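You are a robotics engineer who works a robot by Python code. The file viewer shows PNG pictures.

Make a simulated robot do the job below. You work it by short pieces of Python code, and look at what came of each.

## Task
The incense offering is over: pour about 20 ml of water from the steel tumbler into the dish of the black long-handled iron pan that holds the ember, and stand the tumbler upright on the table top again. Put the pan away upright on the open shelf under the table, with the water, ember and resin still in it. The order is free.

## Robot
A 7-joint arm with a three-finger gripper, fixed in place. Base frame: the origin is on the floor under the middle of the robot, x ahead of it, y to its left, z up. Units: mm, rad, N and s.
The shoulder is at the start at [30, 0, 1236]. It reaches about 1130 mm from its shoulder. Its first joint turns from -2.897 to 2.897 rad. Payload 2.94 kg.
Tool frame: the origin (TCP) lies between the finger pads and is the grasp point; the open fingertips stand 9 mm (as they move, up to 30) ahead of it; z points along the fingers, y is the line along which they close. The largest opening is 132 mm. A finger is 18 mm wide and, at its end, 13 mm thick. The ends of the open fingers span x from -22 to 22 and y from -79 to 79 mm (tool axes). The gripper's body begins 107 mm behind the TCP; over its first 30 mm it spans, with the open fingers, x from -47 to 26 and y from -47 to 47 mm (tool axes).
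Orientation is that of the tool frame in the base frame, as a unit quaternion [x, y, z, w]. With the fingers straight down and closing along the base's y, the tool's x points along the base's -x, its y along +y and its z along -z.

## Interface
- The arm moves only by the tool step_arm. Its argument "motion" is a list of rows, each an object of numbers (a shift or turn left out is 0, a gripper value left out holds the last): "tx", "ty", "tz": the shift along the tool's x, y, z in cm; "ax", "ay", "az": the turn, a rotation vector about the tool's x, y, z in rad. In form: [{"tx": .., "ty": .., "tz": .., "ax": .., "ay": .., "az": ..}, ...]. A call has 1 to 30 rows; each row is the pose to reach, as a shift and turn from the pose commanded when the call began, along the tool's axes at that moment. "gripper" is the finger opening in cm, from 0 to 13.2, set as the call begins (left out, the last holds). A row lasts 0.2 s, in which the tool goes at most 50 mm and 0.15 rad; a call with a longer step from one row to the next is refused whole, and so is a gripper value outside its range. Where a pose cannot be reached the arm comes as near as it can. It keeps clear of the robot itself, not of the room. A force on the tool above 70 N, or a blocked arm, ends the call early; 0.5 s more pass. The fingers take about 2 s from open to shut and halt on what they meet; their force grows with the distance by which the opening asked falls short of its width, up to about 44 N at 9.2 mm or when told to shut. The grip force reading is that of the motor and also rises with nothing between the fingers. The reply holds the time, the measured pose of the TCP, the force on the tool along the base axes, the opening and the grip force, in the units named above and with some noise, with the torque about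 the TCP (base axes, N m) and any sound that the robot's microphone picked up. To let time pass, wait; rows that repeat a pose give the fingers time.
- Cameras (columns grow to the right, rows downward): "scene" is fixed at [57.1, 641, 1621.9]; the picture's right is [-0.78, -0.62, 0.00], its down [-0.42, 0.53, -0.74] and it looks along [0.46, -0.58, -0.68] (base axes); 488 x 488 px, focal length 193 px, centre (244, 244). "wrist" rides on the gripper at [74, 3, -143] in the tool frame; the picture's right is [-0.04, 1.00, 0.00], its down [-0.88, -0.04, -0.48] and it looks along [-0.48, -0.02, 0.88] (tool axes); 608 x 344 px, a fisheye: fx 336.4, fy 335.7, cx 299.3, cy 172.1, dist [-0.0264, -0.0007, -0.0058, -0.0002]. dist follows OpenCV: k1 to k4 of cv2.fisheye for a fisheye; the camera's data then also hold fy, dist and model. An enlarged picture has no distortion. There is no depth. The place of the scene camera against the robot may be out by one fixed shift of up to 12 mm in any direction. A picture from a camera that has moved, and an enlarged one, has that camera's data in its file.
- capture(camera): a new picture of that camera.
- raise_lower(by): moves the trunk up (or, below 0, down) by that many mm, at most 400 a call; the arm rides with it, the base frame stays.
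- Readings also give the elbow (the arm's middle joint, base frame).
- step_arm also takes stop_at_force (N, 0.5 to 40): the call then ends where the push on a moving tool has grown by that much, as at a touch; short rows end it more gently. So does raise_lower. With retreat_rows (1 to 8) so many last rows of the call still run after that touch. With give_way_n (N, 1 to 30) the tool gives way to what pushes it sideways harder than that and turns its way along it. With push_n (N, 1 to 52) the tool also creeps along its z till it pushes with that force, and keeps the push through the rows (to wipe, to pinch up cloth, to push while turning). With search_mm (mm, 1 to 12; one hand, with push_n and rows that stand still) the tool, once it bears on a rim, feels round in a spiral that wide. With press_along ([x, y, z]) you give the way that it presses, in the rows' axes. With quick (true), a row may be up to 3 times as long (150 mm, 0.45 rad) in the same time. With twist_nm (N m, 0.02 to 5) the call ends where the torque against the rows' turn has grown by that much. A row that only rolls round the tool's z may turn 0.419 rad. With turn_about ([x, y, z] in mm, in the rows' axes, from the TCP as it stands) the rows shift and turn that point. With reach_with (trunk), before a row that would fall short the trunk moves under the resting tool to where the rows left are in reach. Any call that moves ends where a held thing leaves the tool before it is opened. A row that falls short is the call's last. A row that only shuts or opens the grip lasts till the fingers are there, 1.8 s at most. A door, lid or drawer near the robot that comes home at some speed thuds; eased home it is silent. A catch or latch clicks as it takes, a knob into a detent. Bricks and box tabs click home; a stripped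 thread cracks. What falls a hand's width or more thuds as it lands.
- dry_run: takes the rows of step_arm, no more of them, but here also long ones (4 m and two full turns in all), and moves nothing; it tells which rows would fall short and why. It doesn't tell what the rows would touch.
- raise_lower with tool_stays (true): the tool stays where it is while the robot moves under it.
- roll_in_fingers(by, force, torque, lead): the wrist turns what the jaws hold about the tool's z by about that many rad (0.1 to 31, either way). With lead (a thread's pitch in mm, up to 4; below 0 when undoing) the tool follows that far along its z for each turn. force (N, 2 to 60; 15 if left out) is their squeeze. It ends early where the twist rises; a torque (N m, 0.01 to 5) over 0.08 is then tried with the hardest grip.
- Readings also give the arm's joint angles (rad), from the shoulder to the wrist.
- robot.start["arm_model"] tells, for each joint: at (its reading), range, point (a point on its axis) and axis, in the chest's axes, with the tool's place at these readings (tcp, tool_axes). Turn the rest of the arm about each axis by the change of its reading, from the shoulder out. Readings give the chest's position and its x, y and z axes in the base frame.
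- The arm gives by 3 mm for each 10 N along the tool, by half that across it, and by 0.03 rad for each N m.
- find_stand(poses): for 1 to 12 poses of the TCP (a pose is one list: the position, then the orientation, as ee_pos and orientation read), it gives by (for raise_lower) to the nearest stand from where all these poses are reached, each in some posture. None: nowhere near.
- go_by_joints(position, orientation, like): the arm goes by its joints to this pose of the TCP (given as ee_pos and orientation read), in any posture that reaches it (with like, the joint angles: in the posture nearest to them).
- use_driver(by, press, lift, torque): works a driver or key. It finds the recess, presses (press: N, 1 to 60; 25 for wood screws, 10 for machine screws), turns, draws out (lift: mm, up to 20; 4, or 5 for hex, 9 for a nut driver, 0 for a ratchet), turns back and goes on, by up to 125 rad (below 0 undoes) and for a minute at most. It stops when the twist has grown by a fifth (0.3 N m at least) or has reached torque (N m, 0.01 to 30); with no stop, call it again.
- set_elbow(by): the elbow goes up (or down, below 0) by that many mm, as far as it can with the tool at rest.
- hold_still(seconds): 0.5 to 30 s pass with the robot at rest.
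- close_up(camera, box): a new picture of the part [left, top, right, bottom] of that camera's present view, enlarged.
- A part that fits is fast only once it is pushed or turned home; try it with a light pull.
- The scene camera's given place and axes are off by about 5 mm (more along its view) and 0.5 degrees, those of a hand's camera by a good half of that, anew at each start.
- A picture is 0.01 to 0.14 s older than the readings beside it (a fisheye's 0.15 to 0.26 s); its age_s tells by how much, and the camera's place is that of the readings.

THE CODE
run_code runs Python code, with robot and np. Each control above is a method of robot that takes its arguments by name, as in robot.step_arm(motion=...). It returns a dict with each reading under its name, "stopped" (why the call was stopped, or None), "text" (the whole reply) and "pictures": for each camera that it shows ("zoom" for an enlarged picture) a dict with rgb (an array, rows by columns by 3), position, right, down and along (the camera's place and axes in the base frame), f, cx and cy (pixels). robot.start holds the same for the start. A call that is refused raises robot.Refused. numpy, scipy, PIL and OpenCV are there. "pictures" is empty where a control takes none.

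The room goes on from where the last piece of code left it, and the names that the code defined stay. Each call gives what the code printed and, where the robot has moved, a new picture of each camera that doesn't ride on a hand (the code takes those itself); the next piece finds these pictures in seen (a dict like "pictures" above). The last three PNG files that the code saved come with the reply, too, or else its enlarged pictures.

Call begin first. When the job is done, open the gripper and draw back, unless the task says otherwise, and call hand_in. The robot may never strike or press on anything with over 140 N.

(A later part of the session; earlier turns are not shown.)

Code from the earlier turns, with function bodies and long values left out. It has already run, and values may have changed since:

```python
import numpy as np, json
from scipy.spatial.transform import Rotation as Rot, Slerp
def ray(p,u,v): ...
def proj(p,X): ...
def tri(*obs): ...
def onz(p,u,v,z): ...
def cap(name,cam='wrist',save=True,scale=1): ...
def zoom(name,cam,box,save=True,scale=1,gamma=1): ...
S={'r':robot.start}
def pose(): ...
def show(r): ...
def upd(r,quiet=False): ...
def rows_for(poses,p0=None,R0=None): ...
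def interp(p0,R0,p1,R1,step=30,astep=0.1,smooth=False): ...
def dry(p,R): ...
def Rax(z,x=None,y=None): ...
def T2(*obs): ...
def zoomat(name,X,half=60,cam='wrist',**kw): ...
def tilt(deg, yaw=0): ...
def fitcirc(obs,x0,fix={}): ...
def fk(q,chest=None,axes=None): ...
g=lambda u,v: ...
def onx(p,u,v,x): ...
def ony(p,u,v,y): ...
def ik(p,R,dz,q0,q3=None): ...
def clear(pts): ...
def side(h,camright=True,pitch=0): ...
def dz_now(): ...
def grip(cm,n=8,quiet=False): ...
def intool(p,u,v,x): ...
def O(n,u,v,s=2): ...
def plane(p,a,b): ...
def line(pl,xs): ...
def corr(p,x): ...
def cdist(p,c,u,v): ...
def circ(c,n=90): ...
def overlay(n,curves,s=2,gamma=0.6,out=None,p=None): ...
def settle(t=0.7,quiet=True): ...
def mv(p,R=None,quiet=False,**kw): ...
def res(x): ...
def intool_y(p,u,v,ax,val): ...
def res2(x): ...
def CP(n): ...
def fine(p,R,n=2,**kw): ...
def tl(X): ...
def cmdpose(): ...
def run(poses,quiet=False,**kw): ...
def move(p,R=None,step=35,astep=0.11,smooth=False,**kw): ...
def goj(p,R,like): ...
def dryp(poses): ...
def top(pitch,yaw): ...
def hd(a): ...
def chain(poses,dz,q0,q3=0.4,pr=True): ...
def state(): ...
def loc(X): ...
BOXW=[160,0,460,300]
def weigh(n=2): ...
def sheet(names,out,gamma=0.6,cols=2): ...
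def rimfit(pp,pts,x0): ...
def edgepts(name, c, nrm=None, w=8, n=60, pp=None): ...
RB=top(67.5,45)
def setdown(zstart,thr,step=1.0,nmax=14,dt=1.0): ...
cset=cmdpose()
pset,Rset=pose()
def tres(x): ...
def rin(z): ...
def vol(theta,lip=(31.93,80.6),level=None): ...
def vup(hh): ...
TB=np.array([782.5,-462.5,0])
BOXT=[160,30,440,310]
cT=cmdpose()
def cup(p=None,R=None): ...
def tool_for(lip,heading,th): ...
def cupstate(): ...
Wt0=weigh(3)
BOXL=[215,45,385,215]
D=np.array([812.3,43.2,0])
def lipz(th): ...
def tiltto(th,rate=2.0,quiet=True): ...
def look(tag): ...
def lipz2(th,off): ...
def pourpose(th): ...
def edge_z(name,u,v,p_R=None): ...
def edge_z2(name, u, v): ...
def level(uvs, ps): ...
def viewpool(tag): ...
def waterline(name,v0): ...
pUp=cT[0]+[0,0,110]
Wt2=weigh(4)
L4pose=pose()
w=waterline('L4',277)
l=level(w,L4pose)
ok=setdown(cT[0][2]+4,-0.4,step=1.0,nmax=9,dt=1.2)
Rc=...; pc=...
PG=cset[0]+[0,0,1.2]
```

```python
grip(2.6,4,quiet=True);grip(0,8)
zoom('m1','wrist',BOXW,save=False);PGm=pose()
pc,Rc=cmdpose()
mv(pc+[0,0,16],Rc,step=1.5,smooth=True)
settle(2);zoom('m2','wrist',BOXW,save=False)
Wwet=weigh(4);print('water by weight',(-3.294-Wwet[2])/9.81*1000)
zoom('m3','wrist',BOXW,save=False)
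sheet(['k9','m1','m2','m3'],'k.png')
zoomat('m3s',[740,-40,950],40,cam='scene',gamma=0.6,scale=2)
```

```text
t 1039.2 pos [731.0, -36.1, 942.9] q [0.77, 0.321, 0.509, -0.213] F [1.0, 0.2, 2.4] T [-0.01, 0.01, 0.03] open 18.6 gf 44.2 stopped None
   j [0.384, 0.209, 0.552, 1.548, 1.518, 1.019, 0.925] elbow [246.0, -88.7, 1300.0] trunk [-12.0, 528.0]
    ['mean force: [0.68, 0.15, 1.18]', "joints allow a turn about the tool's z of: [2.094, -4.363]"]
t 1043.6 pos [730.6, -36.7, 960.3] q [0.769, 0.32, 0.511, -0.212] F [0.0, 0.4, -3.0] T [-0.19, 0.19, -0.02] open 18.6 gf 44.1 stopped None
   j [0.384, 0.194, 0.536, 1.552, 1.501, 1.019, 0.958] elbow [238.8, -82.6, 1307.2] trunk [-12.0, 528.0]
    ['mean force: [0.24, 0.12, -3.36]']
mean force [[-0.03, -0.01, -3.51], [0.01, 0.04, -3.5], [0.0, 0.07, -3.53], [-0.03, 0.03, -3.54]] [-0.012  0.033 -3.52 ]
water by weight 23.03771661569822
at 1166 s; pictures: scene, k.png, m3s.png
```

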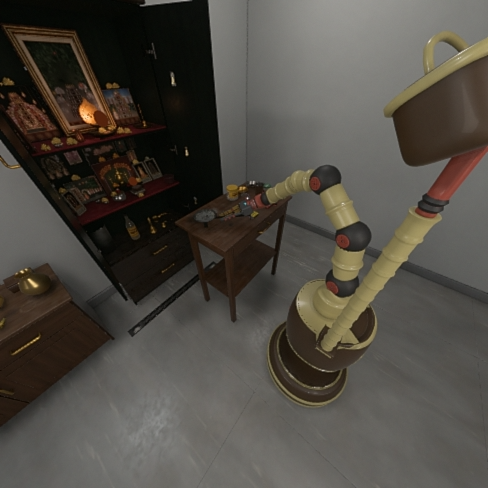

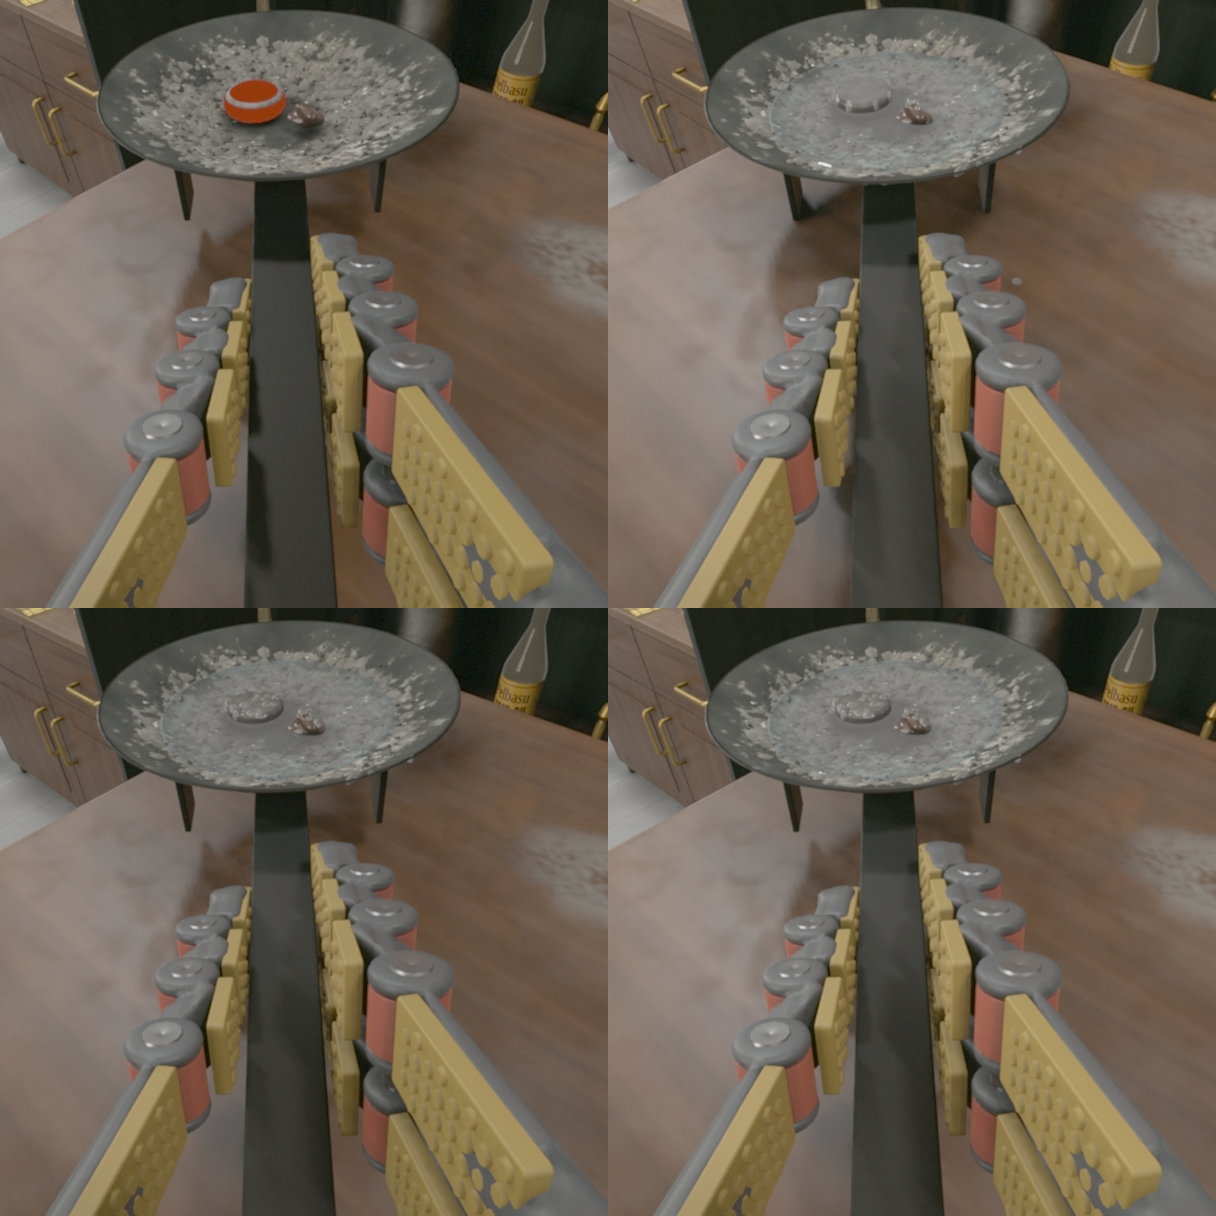

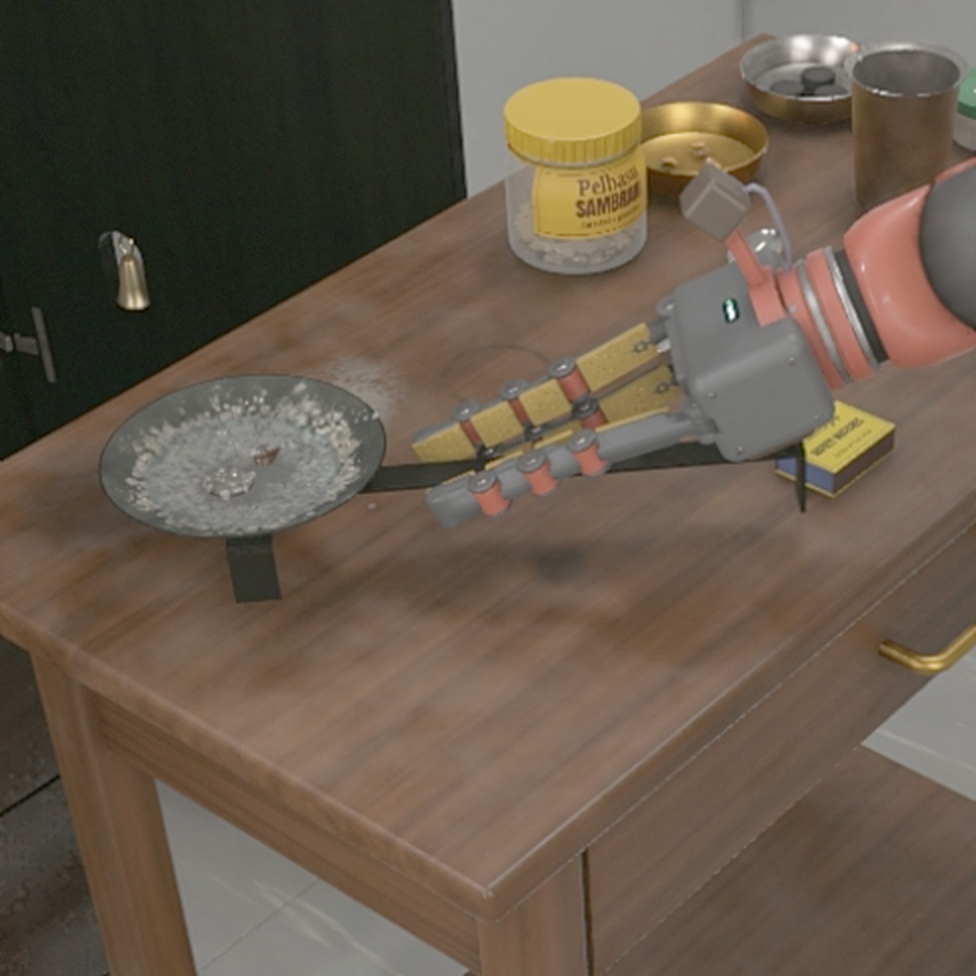

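```python
def glide(p,R,n=30,check=True):
    p0_,R0_=cmdpose();p=np.array(p,float);rv=(R0_.inv()*R).as_rotvec()
    ss=[(lambda t:10*t**3-15*t**4+6*t**5)((i+1)/n) for i in range(n)]
    ps=[(p0_+(p-p0_)*s,R0_*Rot.from_rotvec(rv*s)) for s in ss]
    if check:
        d=robot.dry_run(motion=rows_for(ps,p0_,R0_))
        if 'every row' not in d['text']: print(d['text']);return False
    r=run(ps,quiet=True);b=r['bad'];r=settle(0.8)
    pts,_=fk(r['joint angles']);_,Rm=pose()
    print(r['ee_pos'],r['mean force'],r['torque'],r['opening'],'lean',round(np.degrees(np.arccos(np.clip(Rm.apply(RB.inv().apply([0,0,1]))[2],-1,1))),2),clear(pts))
    return not b
RS=top(67.5,35)
pc,Rc=cmdpose()
ok=glide([pc[0],pc[1],1010],RB,15) and glide([550,-200,1010],RB)
zoom('m4','wrist',BOXW,save=False)
ok=ok and glide([360,-380,1010],RS)
zoom('m5','wrist',BOXW,save=False);sheet(['m4','m5'],'k.png')
zoom('m5s','scene',[190,150,340,300],gamma=0.7,scale=2)
```

```text
[731.6, -37.7, 1008.6] [0.07, -0.02, -3.44] [-0.2, 0.18, 0.02] 18.6 lean 0.32 (125, 'top', 5)
[551.2, -200.4, 1012.4] [0.1, -0.22, -3.43] [-0.22, 0.21, 0.02] 18.6 lean 0.43 (183, 'top', 5)
[362.3, -381.2, 1013.0] [-0.11, 0.15, -3.63] [-0.14, 0.22, 0.05] 18.6 lean 0.26 (351, 'top', 5)
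at 1184 s; pictures: scene, k.png, m5s.png
```

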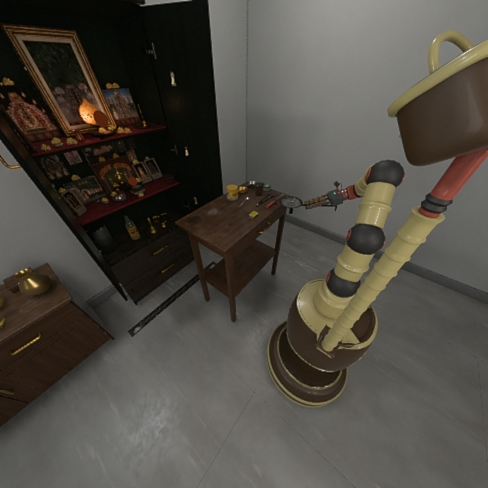

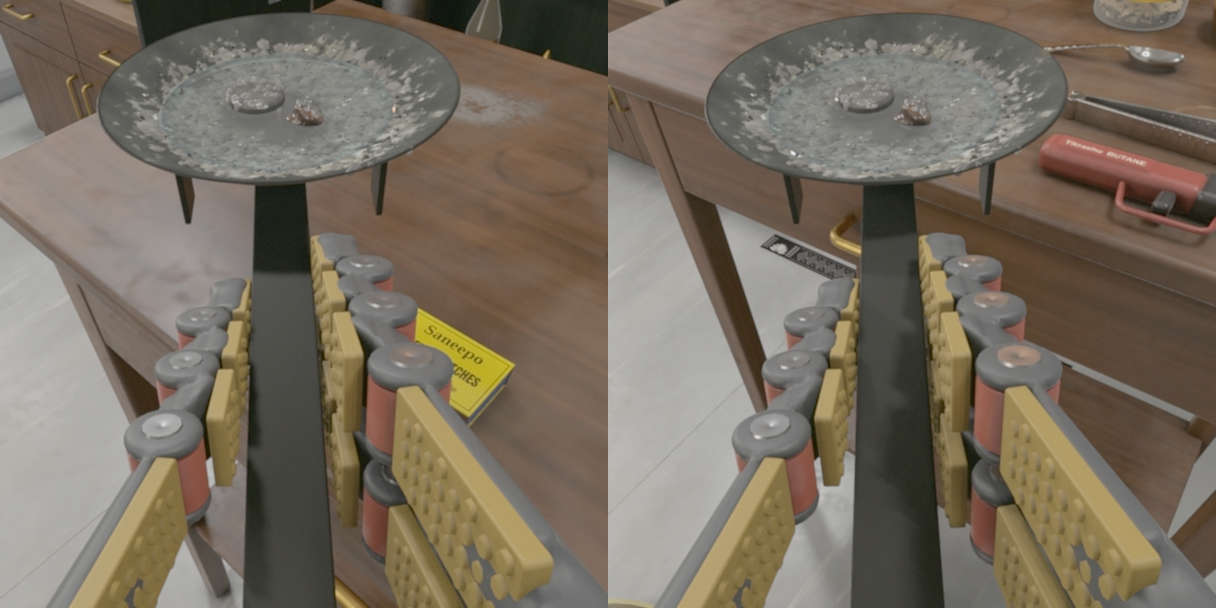

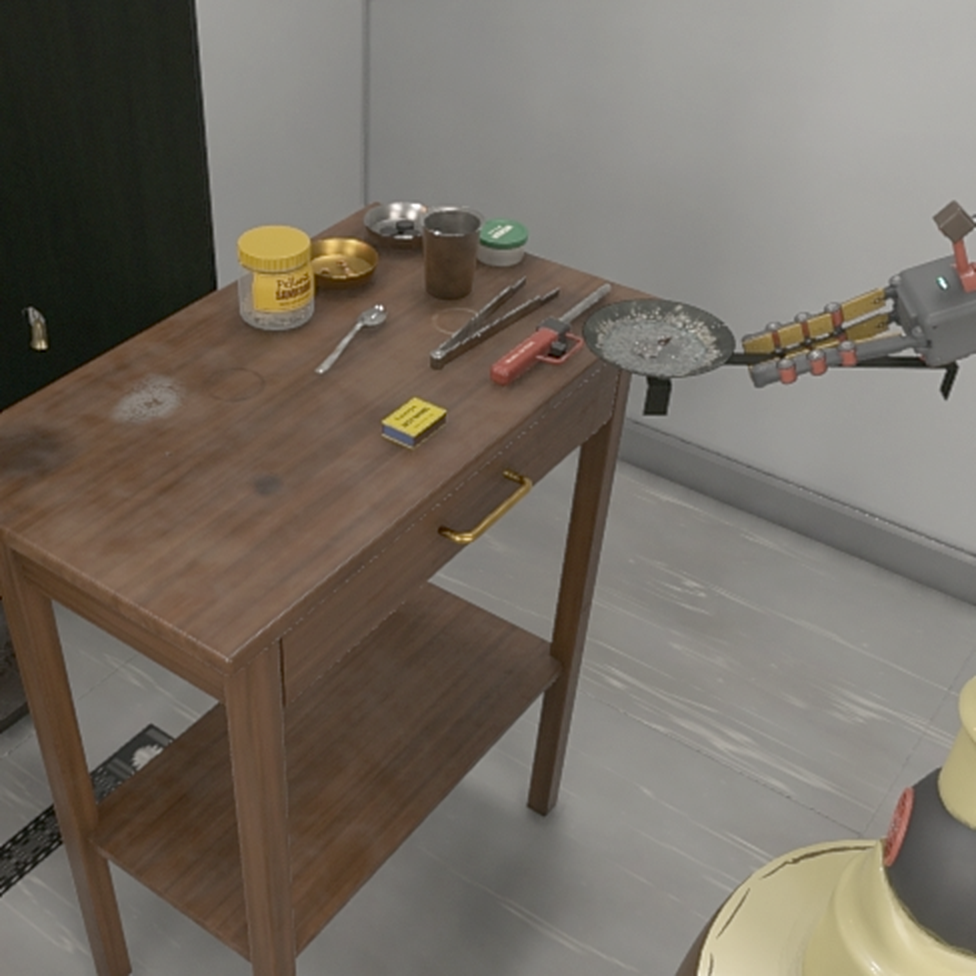

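```python
pull=tri(O('m5s',463,543),(CP('m5'),834,238) if False else (CP('m5'),834-608,238));print('pull corner',pull)
ok=pull[0][0]>545
if ok:
    ok=glide([360,-380,820],RS) and glide([360,-380,630],RS)
    zoom('m6','wrist',BOXW,save=False)
    ok=ok and glide([380,-380,440],RS)
    zoom('m7','wrist',BOXW,save=False);sheet(['m6','m7'],'k.png')
    zoom('m7s','scene',[190,190,340,340],gamma=0.7,scale=2)
```

```text
pull corner (array([ 566.613, -181.966,  827.518]), array([1.844, 1.844]))
[361.0, -382.5, 823.1] [0.25, 0.03, -3.85] [-0.19, 0.23, 0.0] 18.6 lean 0.26 (311, 'top', 5)
[361.3, -383.0, 632.4] [0.4, -0.03, -3.26] [-0.16, 0.21, 0.0] 18.6 lean 0.26 (337, 'apron', 5)
[380.9, -385.0, 442.3] [0.0, -0.09, -3.17] [-0.18, 0.25, 0.0] 18.6 lean 0.26 (319, 'legB', 5)
at 1205 s; pictures: scene, k.png, m7s.png
```

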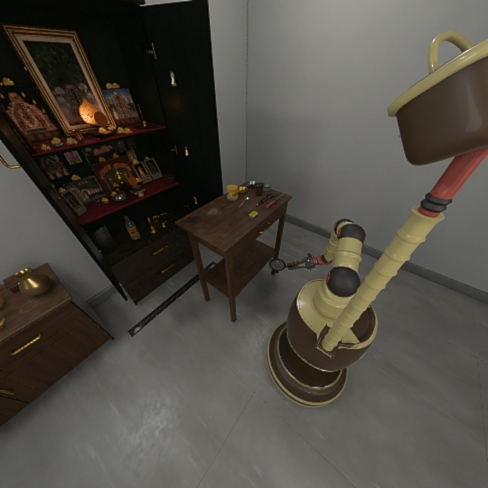

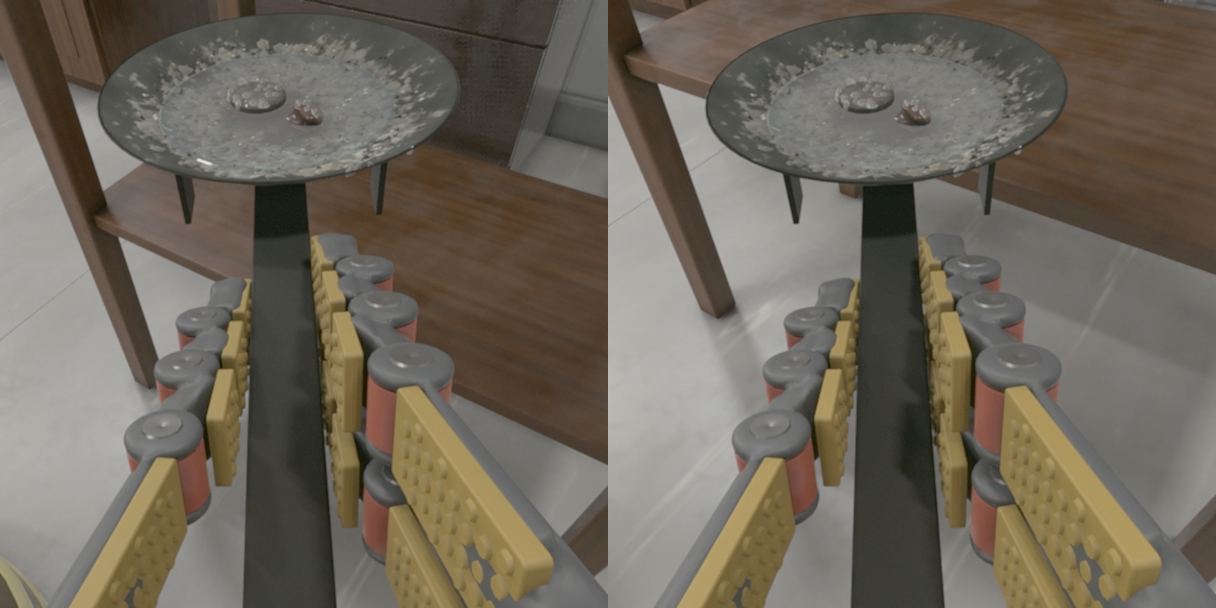

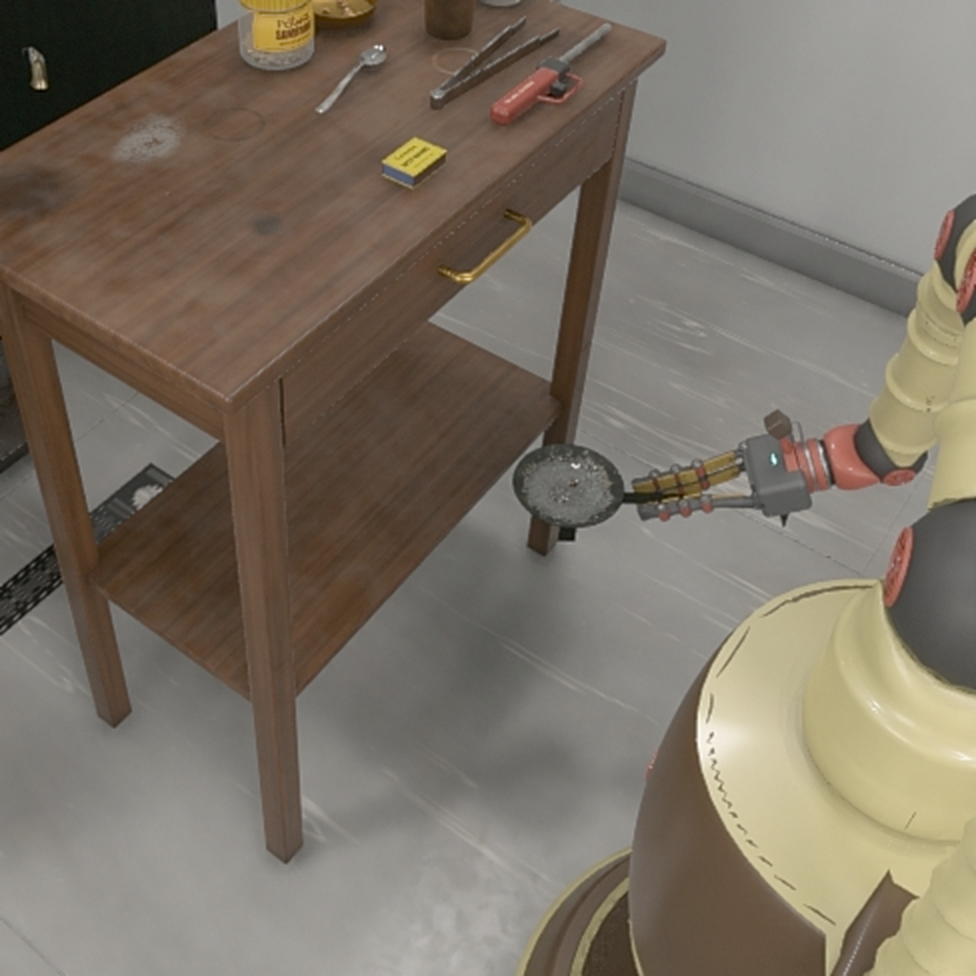

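```python
ok=glide([590,-322,430],RS) and glide([760,-278,420],RS) and glide([760,-278,398],RS,12)
cap('n1',save=False);overlay('n1',[])
zoom('n1s','scene',[205,225,285,305],gamma=0.6,scale=2);show(S['r'])
```

```text
[591.4, -325.8, 430.2] [0.16, 0.41, -3.69] [-0.2, 0.2, -0.01] 18.6 lean 0.25 (143, 'legB', 5)
[762.7, -280.7, 420.7] [0.01, -0.15, -3.68] [-0.18, 0.22, 0.02] 18.6 lean 0.25 (67, 'pull', 3)
[761.2, -281.9, 398.5] [0.33, -0.16, -3.8] [-0.17, 0.25, 0.0] 18.6 lean 0.25 (79, 'legB', 5)
t 1223.0 pos [761.2, -281.9, 398.5] q [0.794, 0.251, 0.528, -0.167] F [0.5, -0.4, -4.2] T [-0.17, 0.25, 0.0] open 18.6 gf 43.7 stopped None
   j [0.677, 1.552, 0.394, 0.623, 1.58, 1.091, 0.621] elbow [356.2, -259.6, 830.5] trunk [-12.0, 528.0]
    ['mean force: [0.33, -0.16, -3.8]']
at 1223 s; pictures: scene, n1_o.png, n1s.png
```

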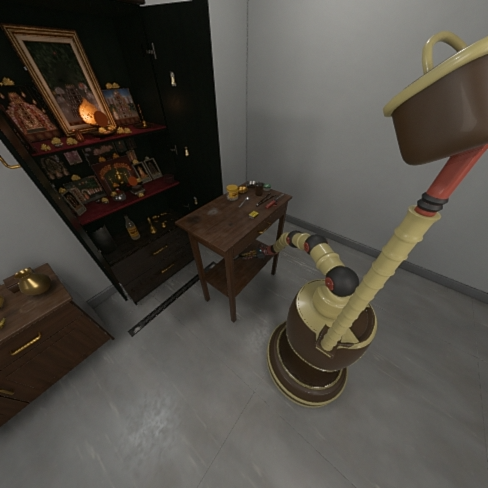

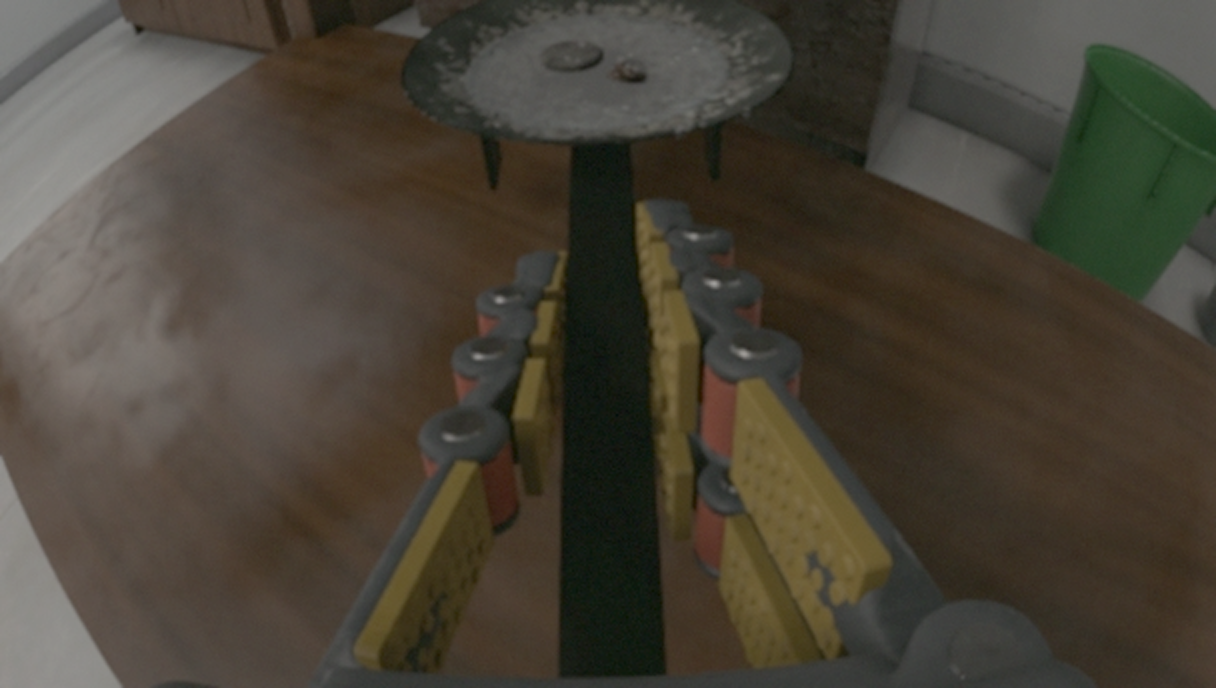

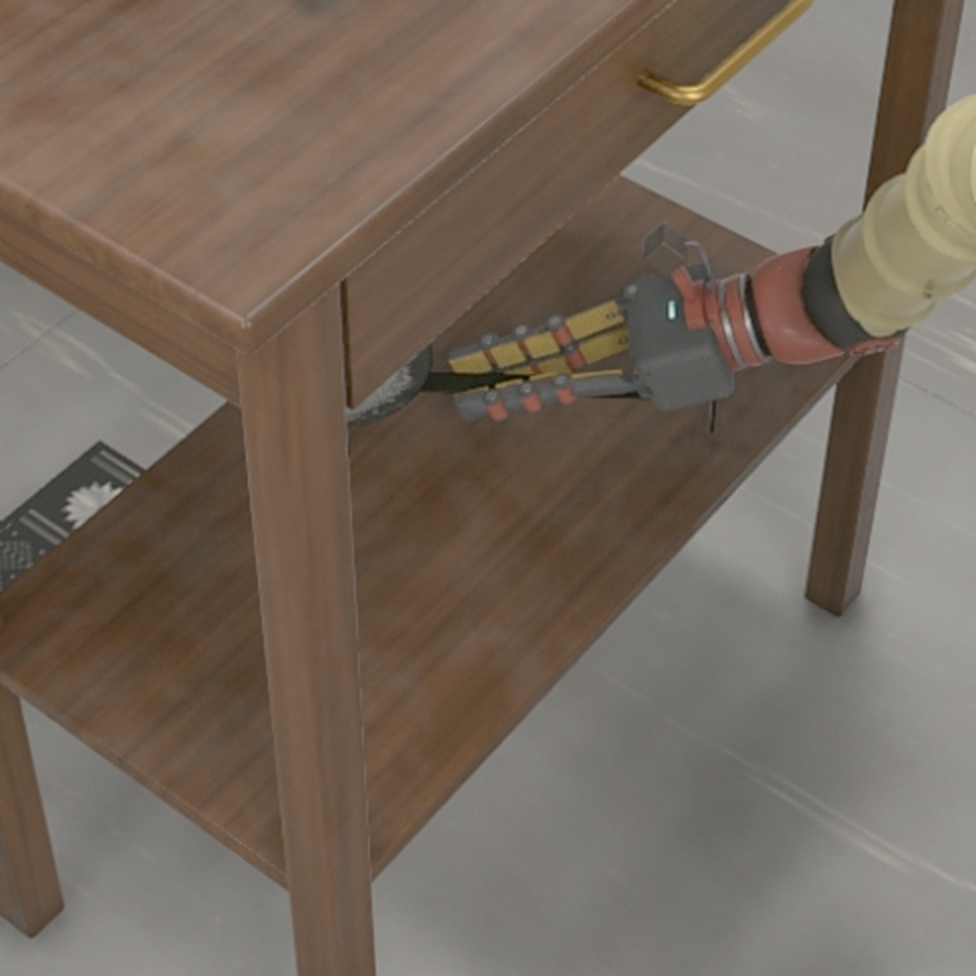

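```python
pp=CP('n1')
for uv in [(120,680),(20,510),(865,168),(1030,242),(1200,342)]: print(onz(pp,*g(*uv),349).round())
p0,R0=pose();print('foot',p0-hd(35)*154,'dish',p0+hd(35)*113)
ok=setdown(391,-0.9,step=1.0,nmax=12,dt=1.2);print(ok);show(S['r'])
zoom('n2','wrist',BOXW,save=False);sheet(['m7','n2'],'k.png')
```

```text
[ 606. -207.  349.]
[ 605. -114.  349.]
[ 939. -301.  349.]
[ 938. -384.  349.]
[ 935. -484.  349.]
foot [ 635.051 -370.231  398.5  ] dish [ 853.764 -217.086  398.5  ]
[761.1, -281.2, 390.2] [-0.14, 0.22, 0.01] [-0.12, 0.36, -3.37] 18.6
[762.2, -281.6, 389.2] [-0.18, 0.21, 0.04] [-0.01, 0.08, -3.33] 18.6
[762.2, -281.6, 389.3] [-0.17, 0.24, 0.01] [0.01, -0.03, -3.61] 18.6
[760.9, -282.5, 388.7] [-0.17, 0.2, -0.01] [-0.17, -0.1, -3.57] 18.6
[761.8, -281.5, 387.0] [-0.14, 0.24, 0.01] [0.02, 0.11, -3.74] 18.6
[760.9, -281.3, 386.3] [-0.17, 0.25, 0.0] [-0.11, -0.14, -3.46] 18.6
[761.1, -281.0, 386.1] [-0.19, 0.22, -0.01] [-0.01, 0.02, -3.32] 18.6
[761.4, -281.8, 384.8] [-0.09, 0.21, -0.01] [0.02, 0.11, -3.01] 18.6
[761.7, -281.8, 384.5] [0.14, -0.02, 0.06] [-0.35, -0.32, -0.67] 18.6
True
t 1240.7 pos [761.7, -281.8, 384.5] q [0.792, 0.252, 0.53, -0.167] F [-0.9, -1.1, -0.8] T [0.14, -0.02, 0.06] open 18.6 gf 44.2 stopped None
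   j [0.677, 1.607, 0.368, 0.583, 1.578, 1.094, 0.63] elbow [351.7, -259.9, 813.9] trunk [-12.0, 528.0]
    ['mean force: [-0.35, -0.32, -0.67]']
at 1241 s; pictures: scene, k.png
```

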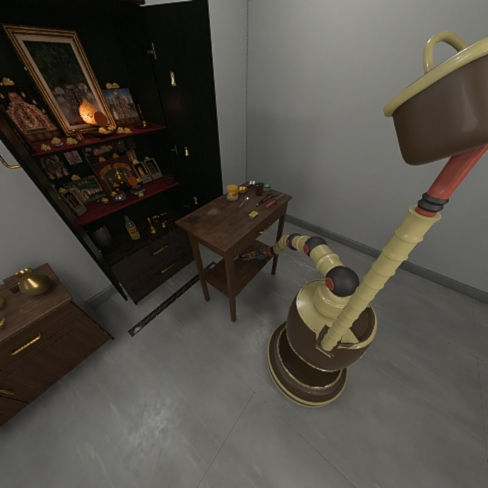

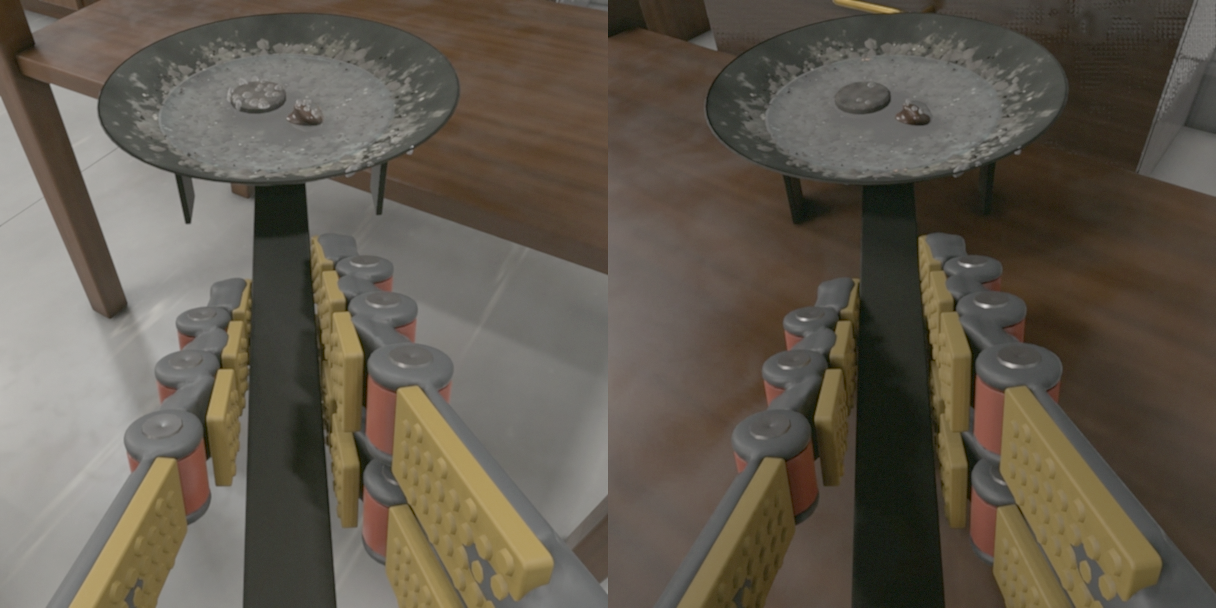

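```python
grip(4.5,7)
zoom('n3','wrist',BOXW,save=False)
pc,Rc=cmdpose()
ok=glide(pc+[0,0,20],RS,12) and glide(pc-hd(35)*25+[0,0,55],RS,12)
ok=ok and glide([690,-325,480],top(60,35),15)
zoomat('n4',[853,-217,395],70,gamma=0.6,scale=2)
ok=ok and glide([520,-380,520],top(62,35),18)
grip(13.2,6,quiet=True);settle(1)
zoomat('n5',[760,-280,370],150,gamma=0.6,scale=2)
zoom('n5s','scene',[195,215,295,315],gamma=0.6,scale=2)
```

```text
t 1242.8 pos [761.5, -281.0, 383.9] q [0.794, 0.252, 0.527, -0.167] F [0.7, 0.4, 0.3] T [0.02, 0.05, 0.02] open 45.3 gf 0.1 stopped None
   j [0.675, 1.604, 0.368, 0.586, 1.574, 1.087, 0.634] elbow [352.5, -255.0, 814.7] trunk [-12.0, 528.0]
    ['mean force: [0.03, 0.1, -0.23]', "joints allow a turn about the tool's z of: [2.443, -3.84]"]
[760.9, -280.4, 403.4] [-0.12, 0.05, -0.09] [-0.01, -0.01, 0.02] 45.3 lean 0.36 (75, 'pull', 3)
[741.7, -294.8, 437.8] [-0.2, -0.17, 0.22] [0.02, -0.01, -0.01] 45.3 lean 0.36 (75, 'legB', 5)
[693.3, -328.7, 482.2] [-0.22, 0.02, -0.44] [0.0, 0.01, -0.01] 45.3 lean 7.74 (74, 'legB', 5)
[523.7, -383.9, 522.7] [-0.16, 0.04, -0.04] [-0.03, -0.03, -0.01] 45.3 lean 5.68 (176, 'legB', 5)
at 1262 s; pictures: scene, n4.png, n5.png, n5s.png
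```

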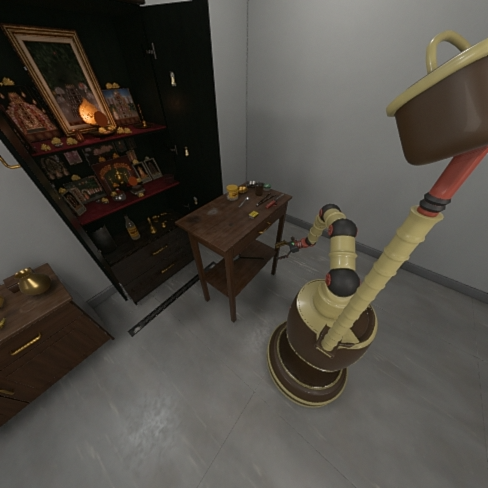

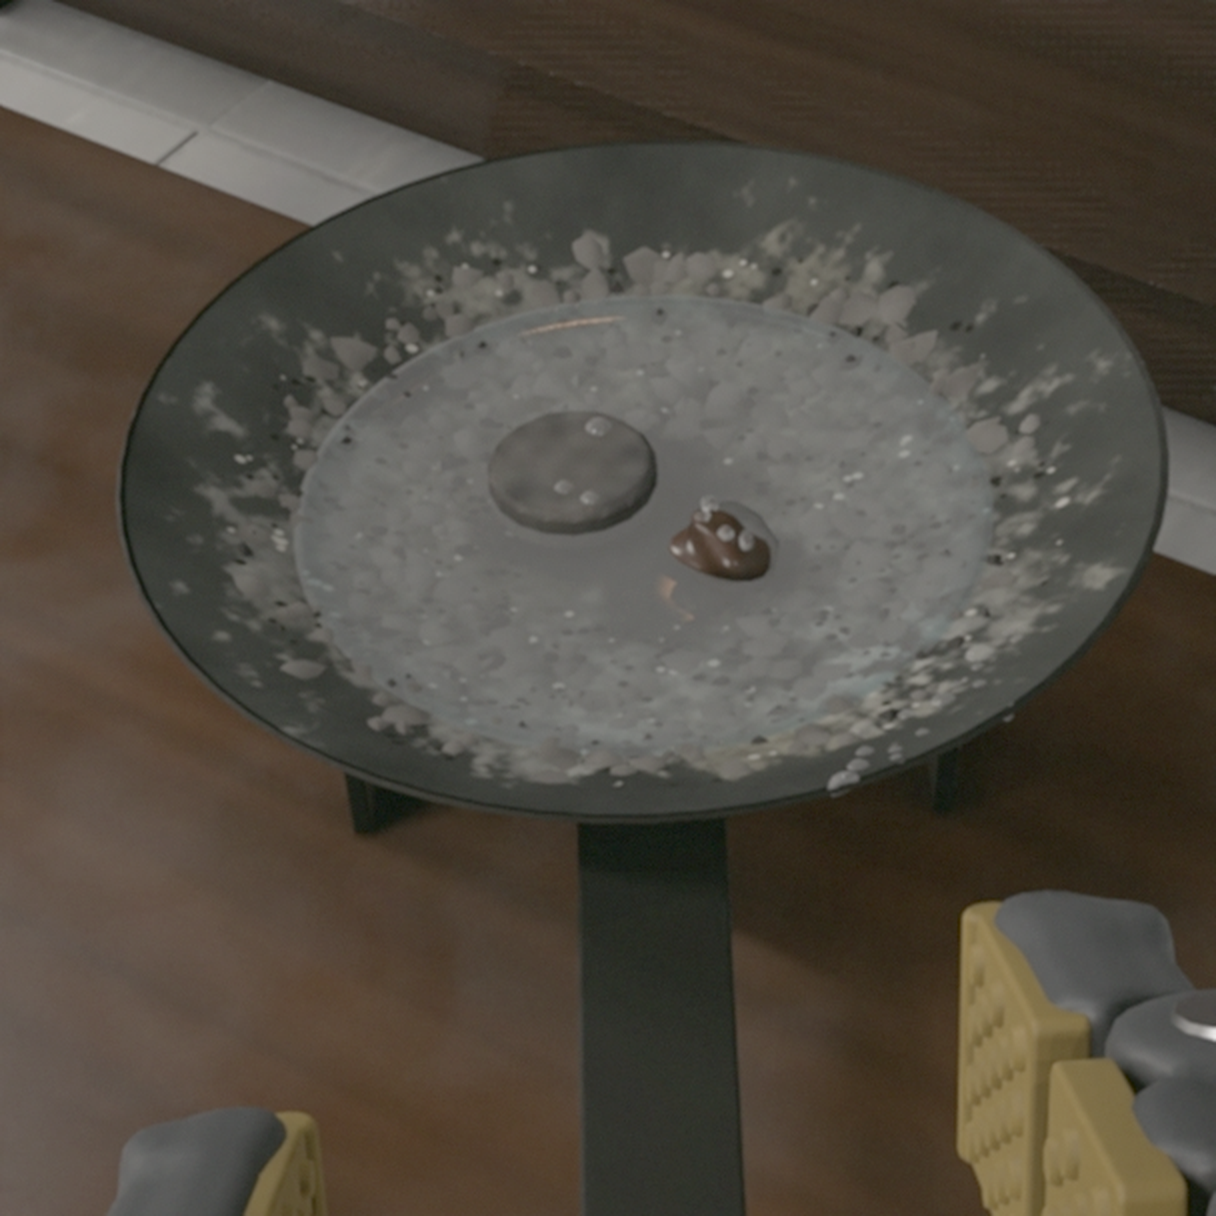

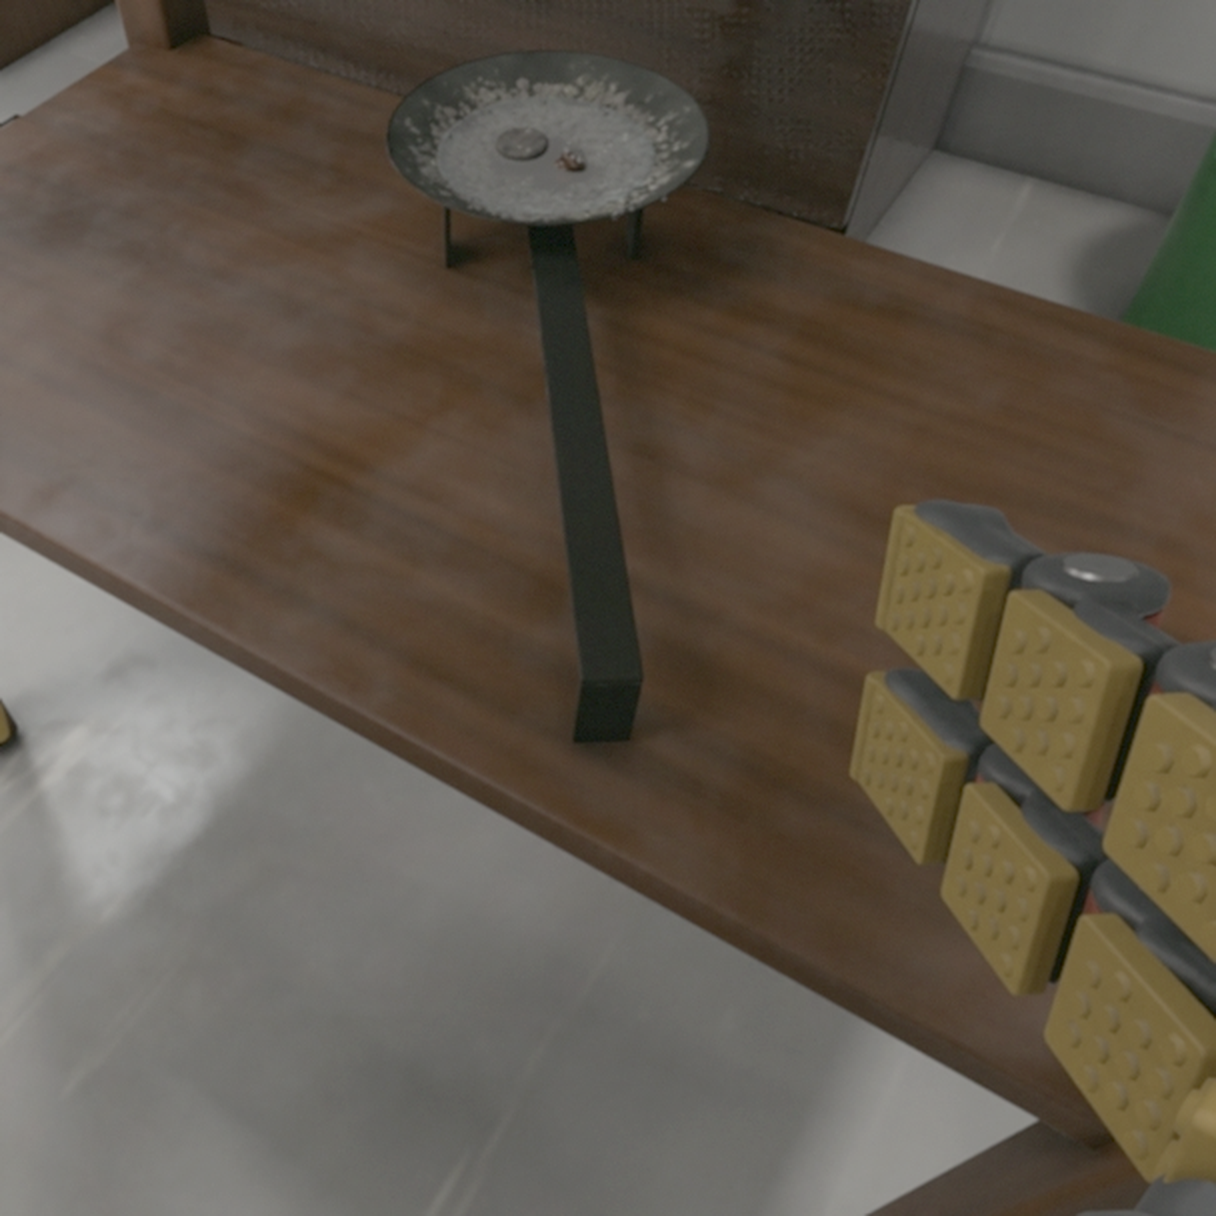

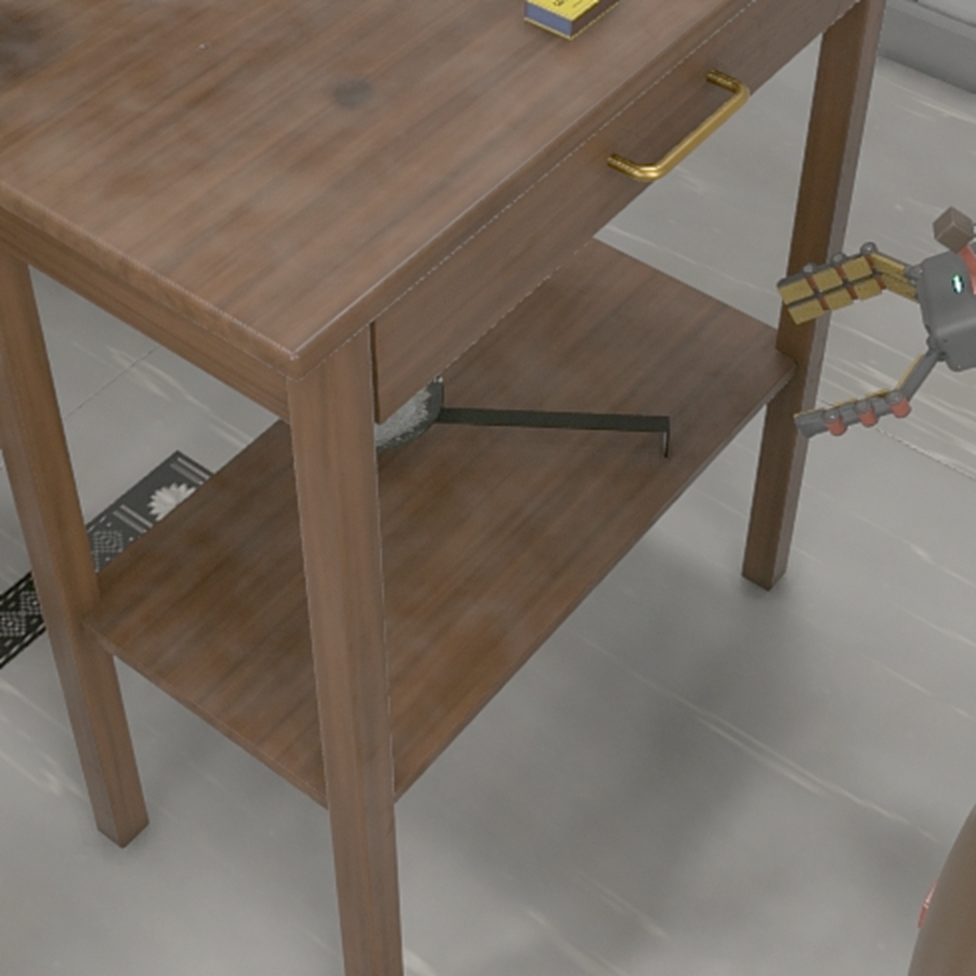

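```python
mv([380,-400,560],top(62,35),quiet=True)
mv([380,-400,1100],top(62,30))
zoom('f1','scene',[165,165,305,305],save=False)
sheet(['z1','f1'],'final.png',gamma=0.75)
zoom('f2','wrist',[200,0,544,344],gamma=0.65,scale=1)
```

```text
t 1269.6 pos [382.4, -400.6, 1103.5] q [0.829, 0.223, 0.495, -0.131] F [-0.3, 0.0, -0.4] T [0.03, -0.02, 0.03] open 131.4 gf 0.1 stopped None
   j [1.293, 0.07, 0.333, 1.581, 1.025, 1.578, 1.086] elbow [69.2, -136.4, 1359.9] trunk [-12.0, 528.0]
    ['mean force: [-0.22, -0.04, -0.19]']
at 1270 s; pictures: scene, final.png, f2.png
```

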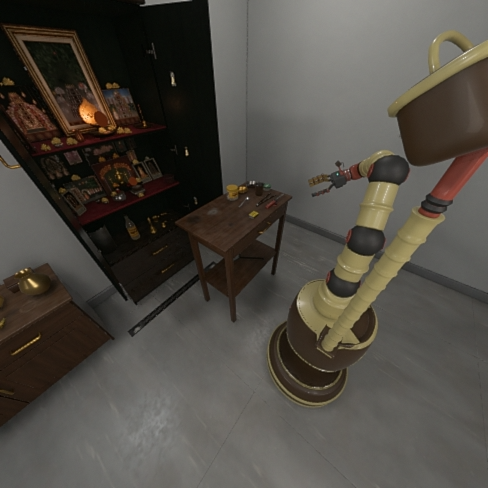

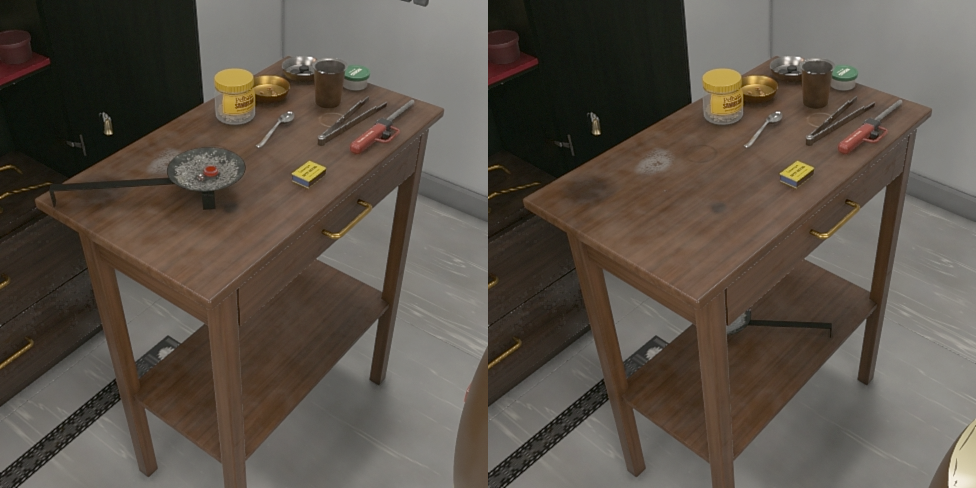

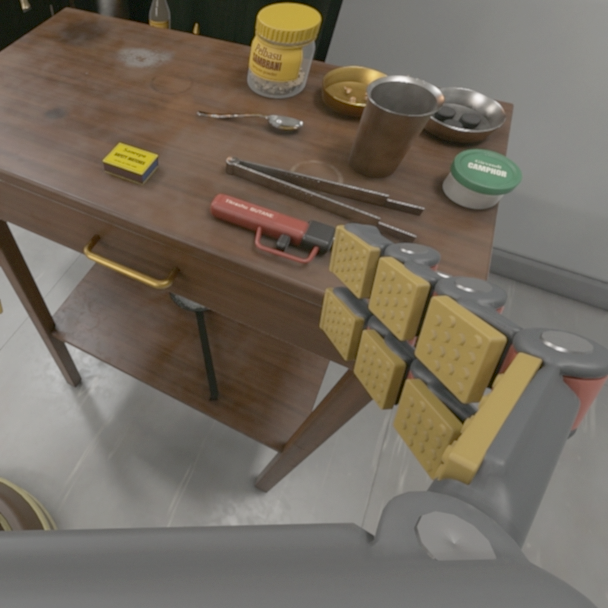

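Request:
hand_in()

```text
Handed in.
```

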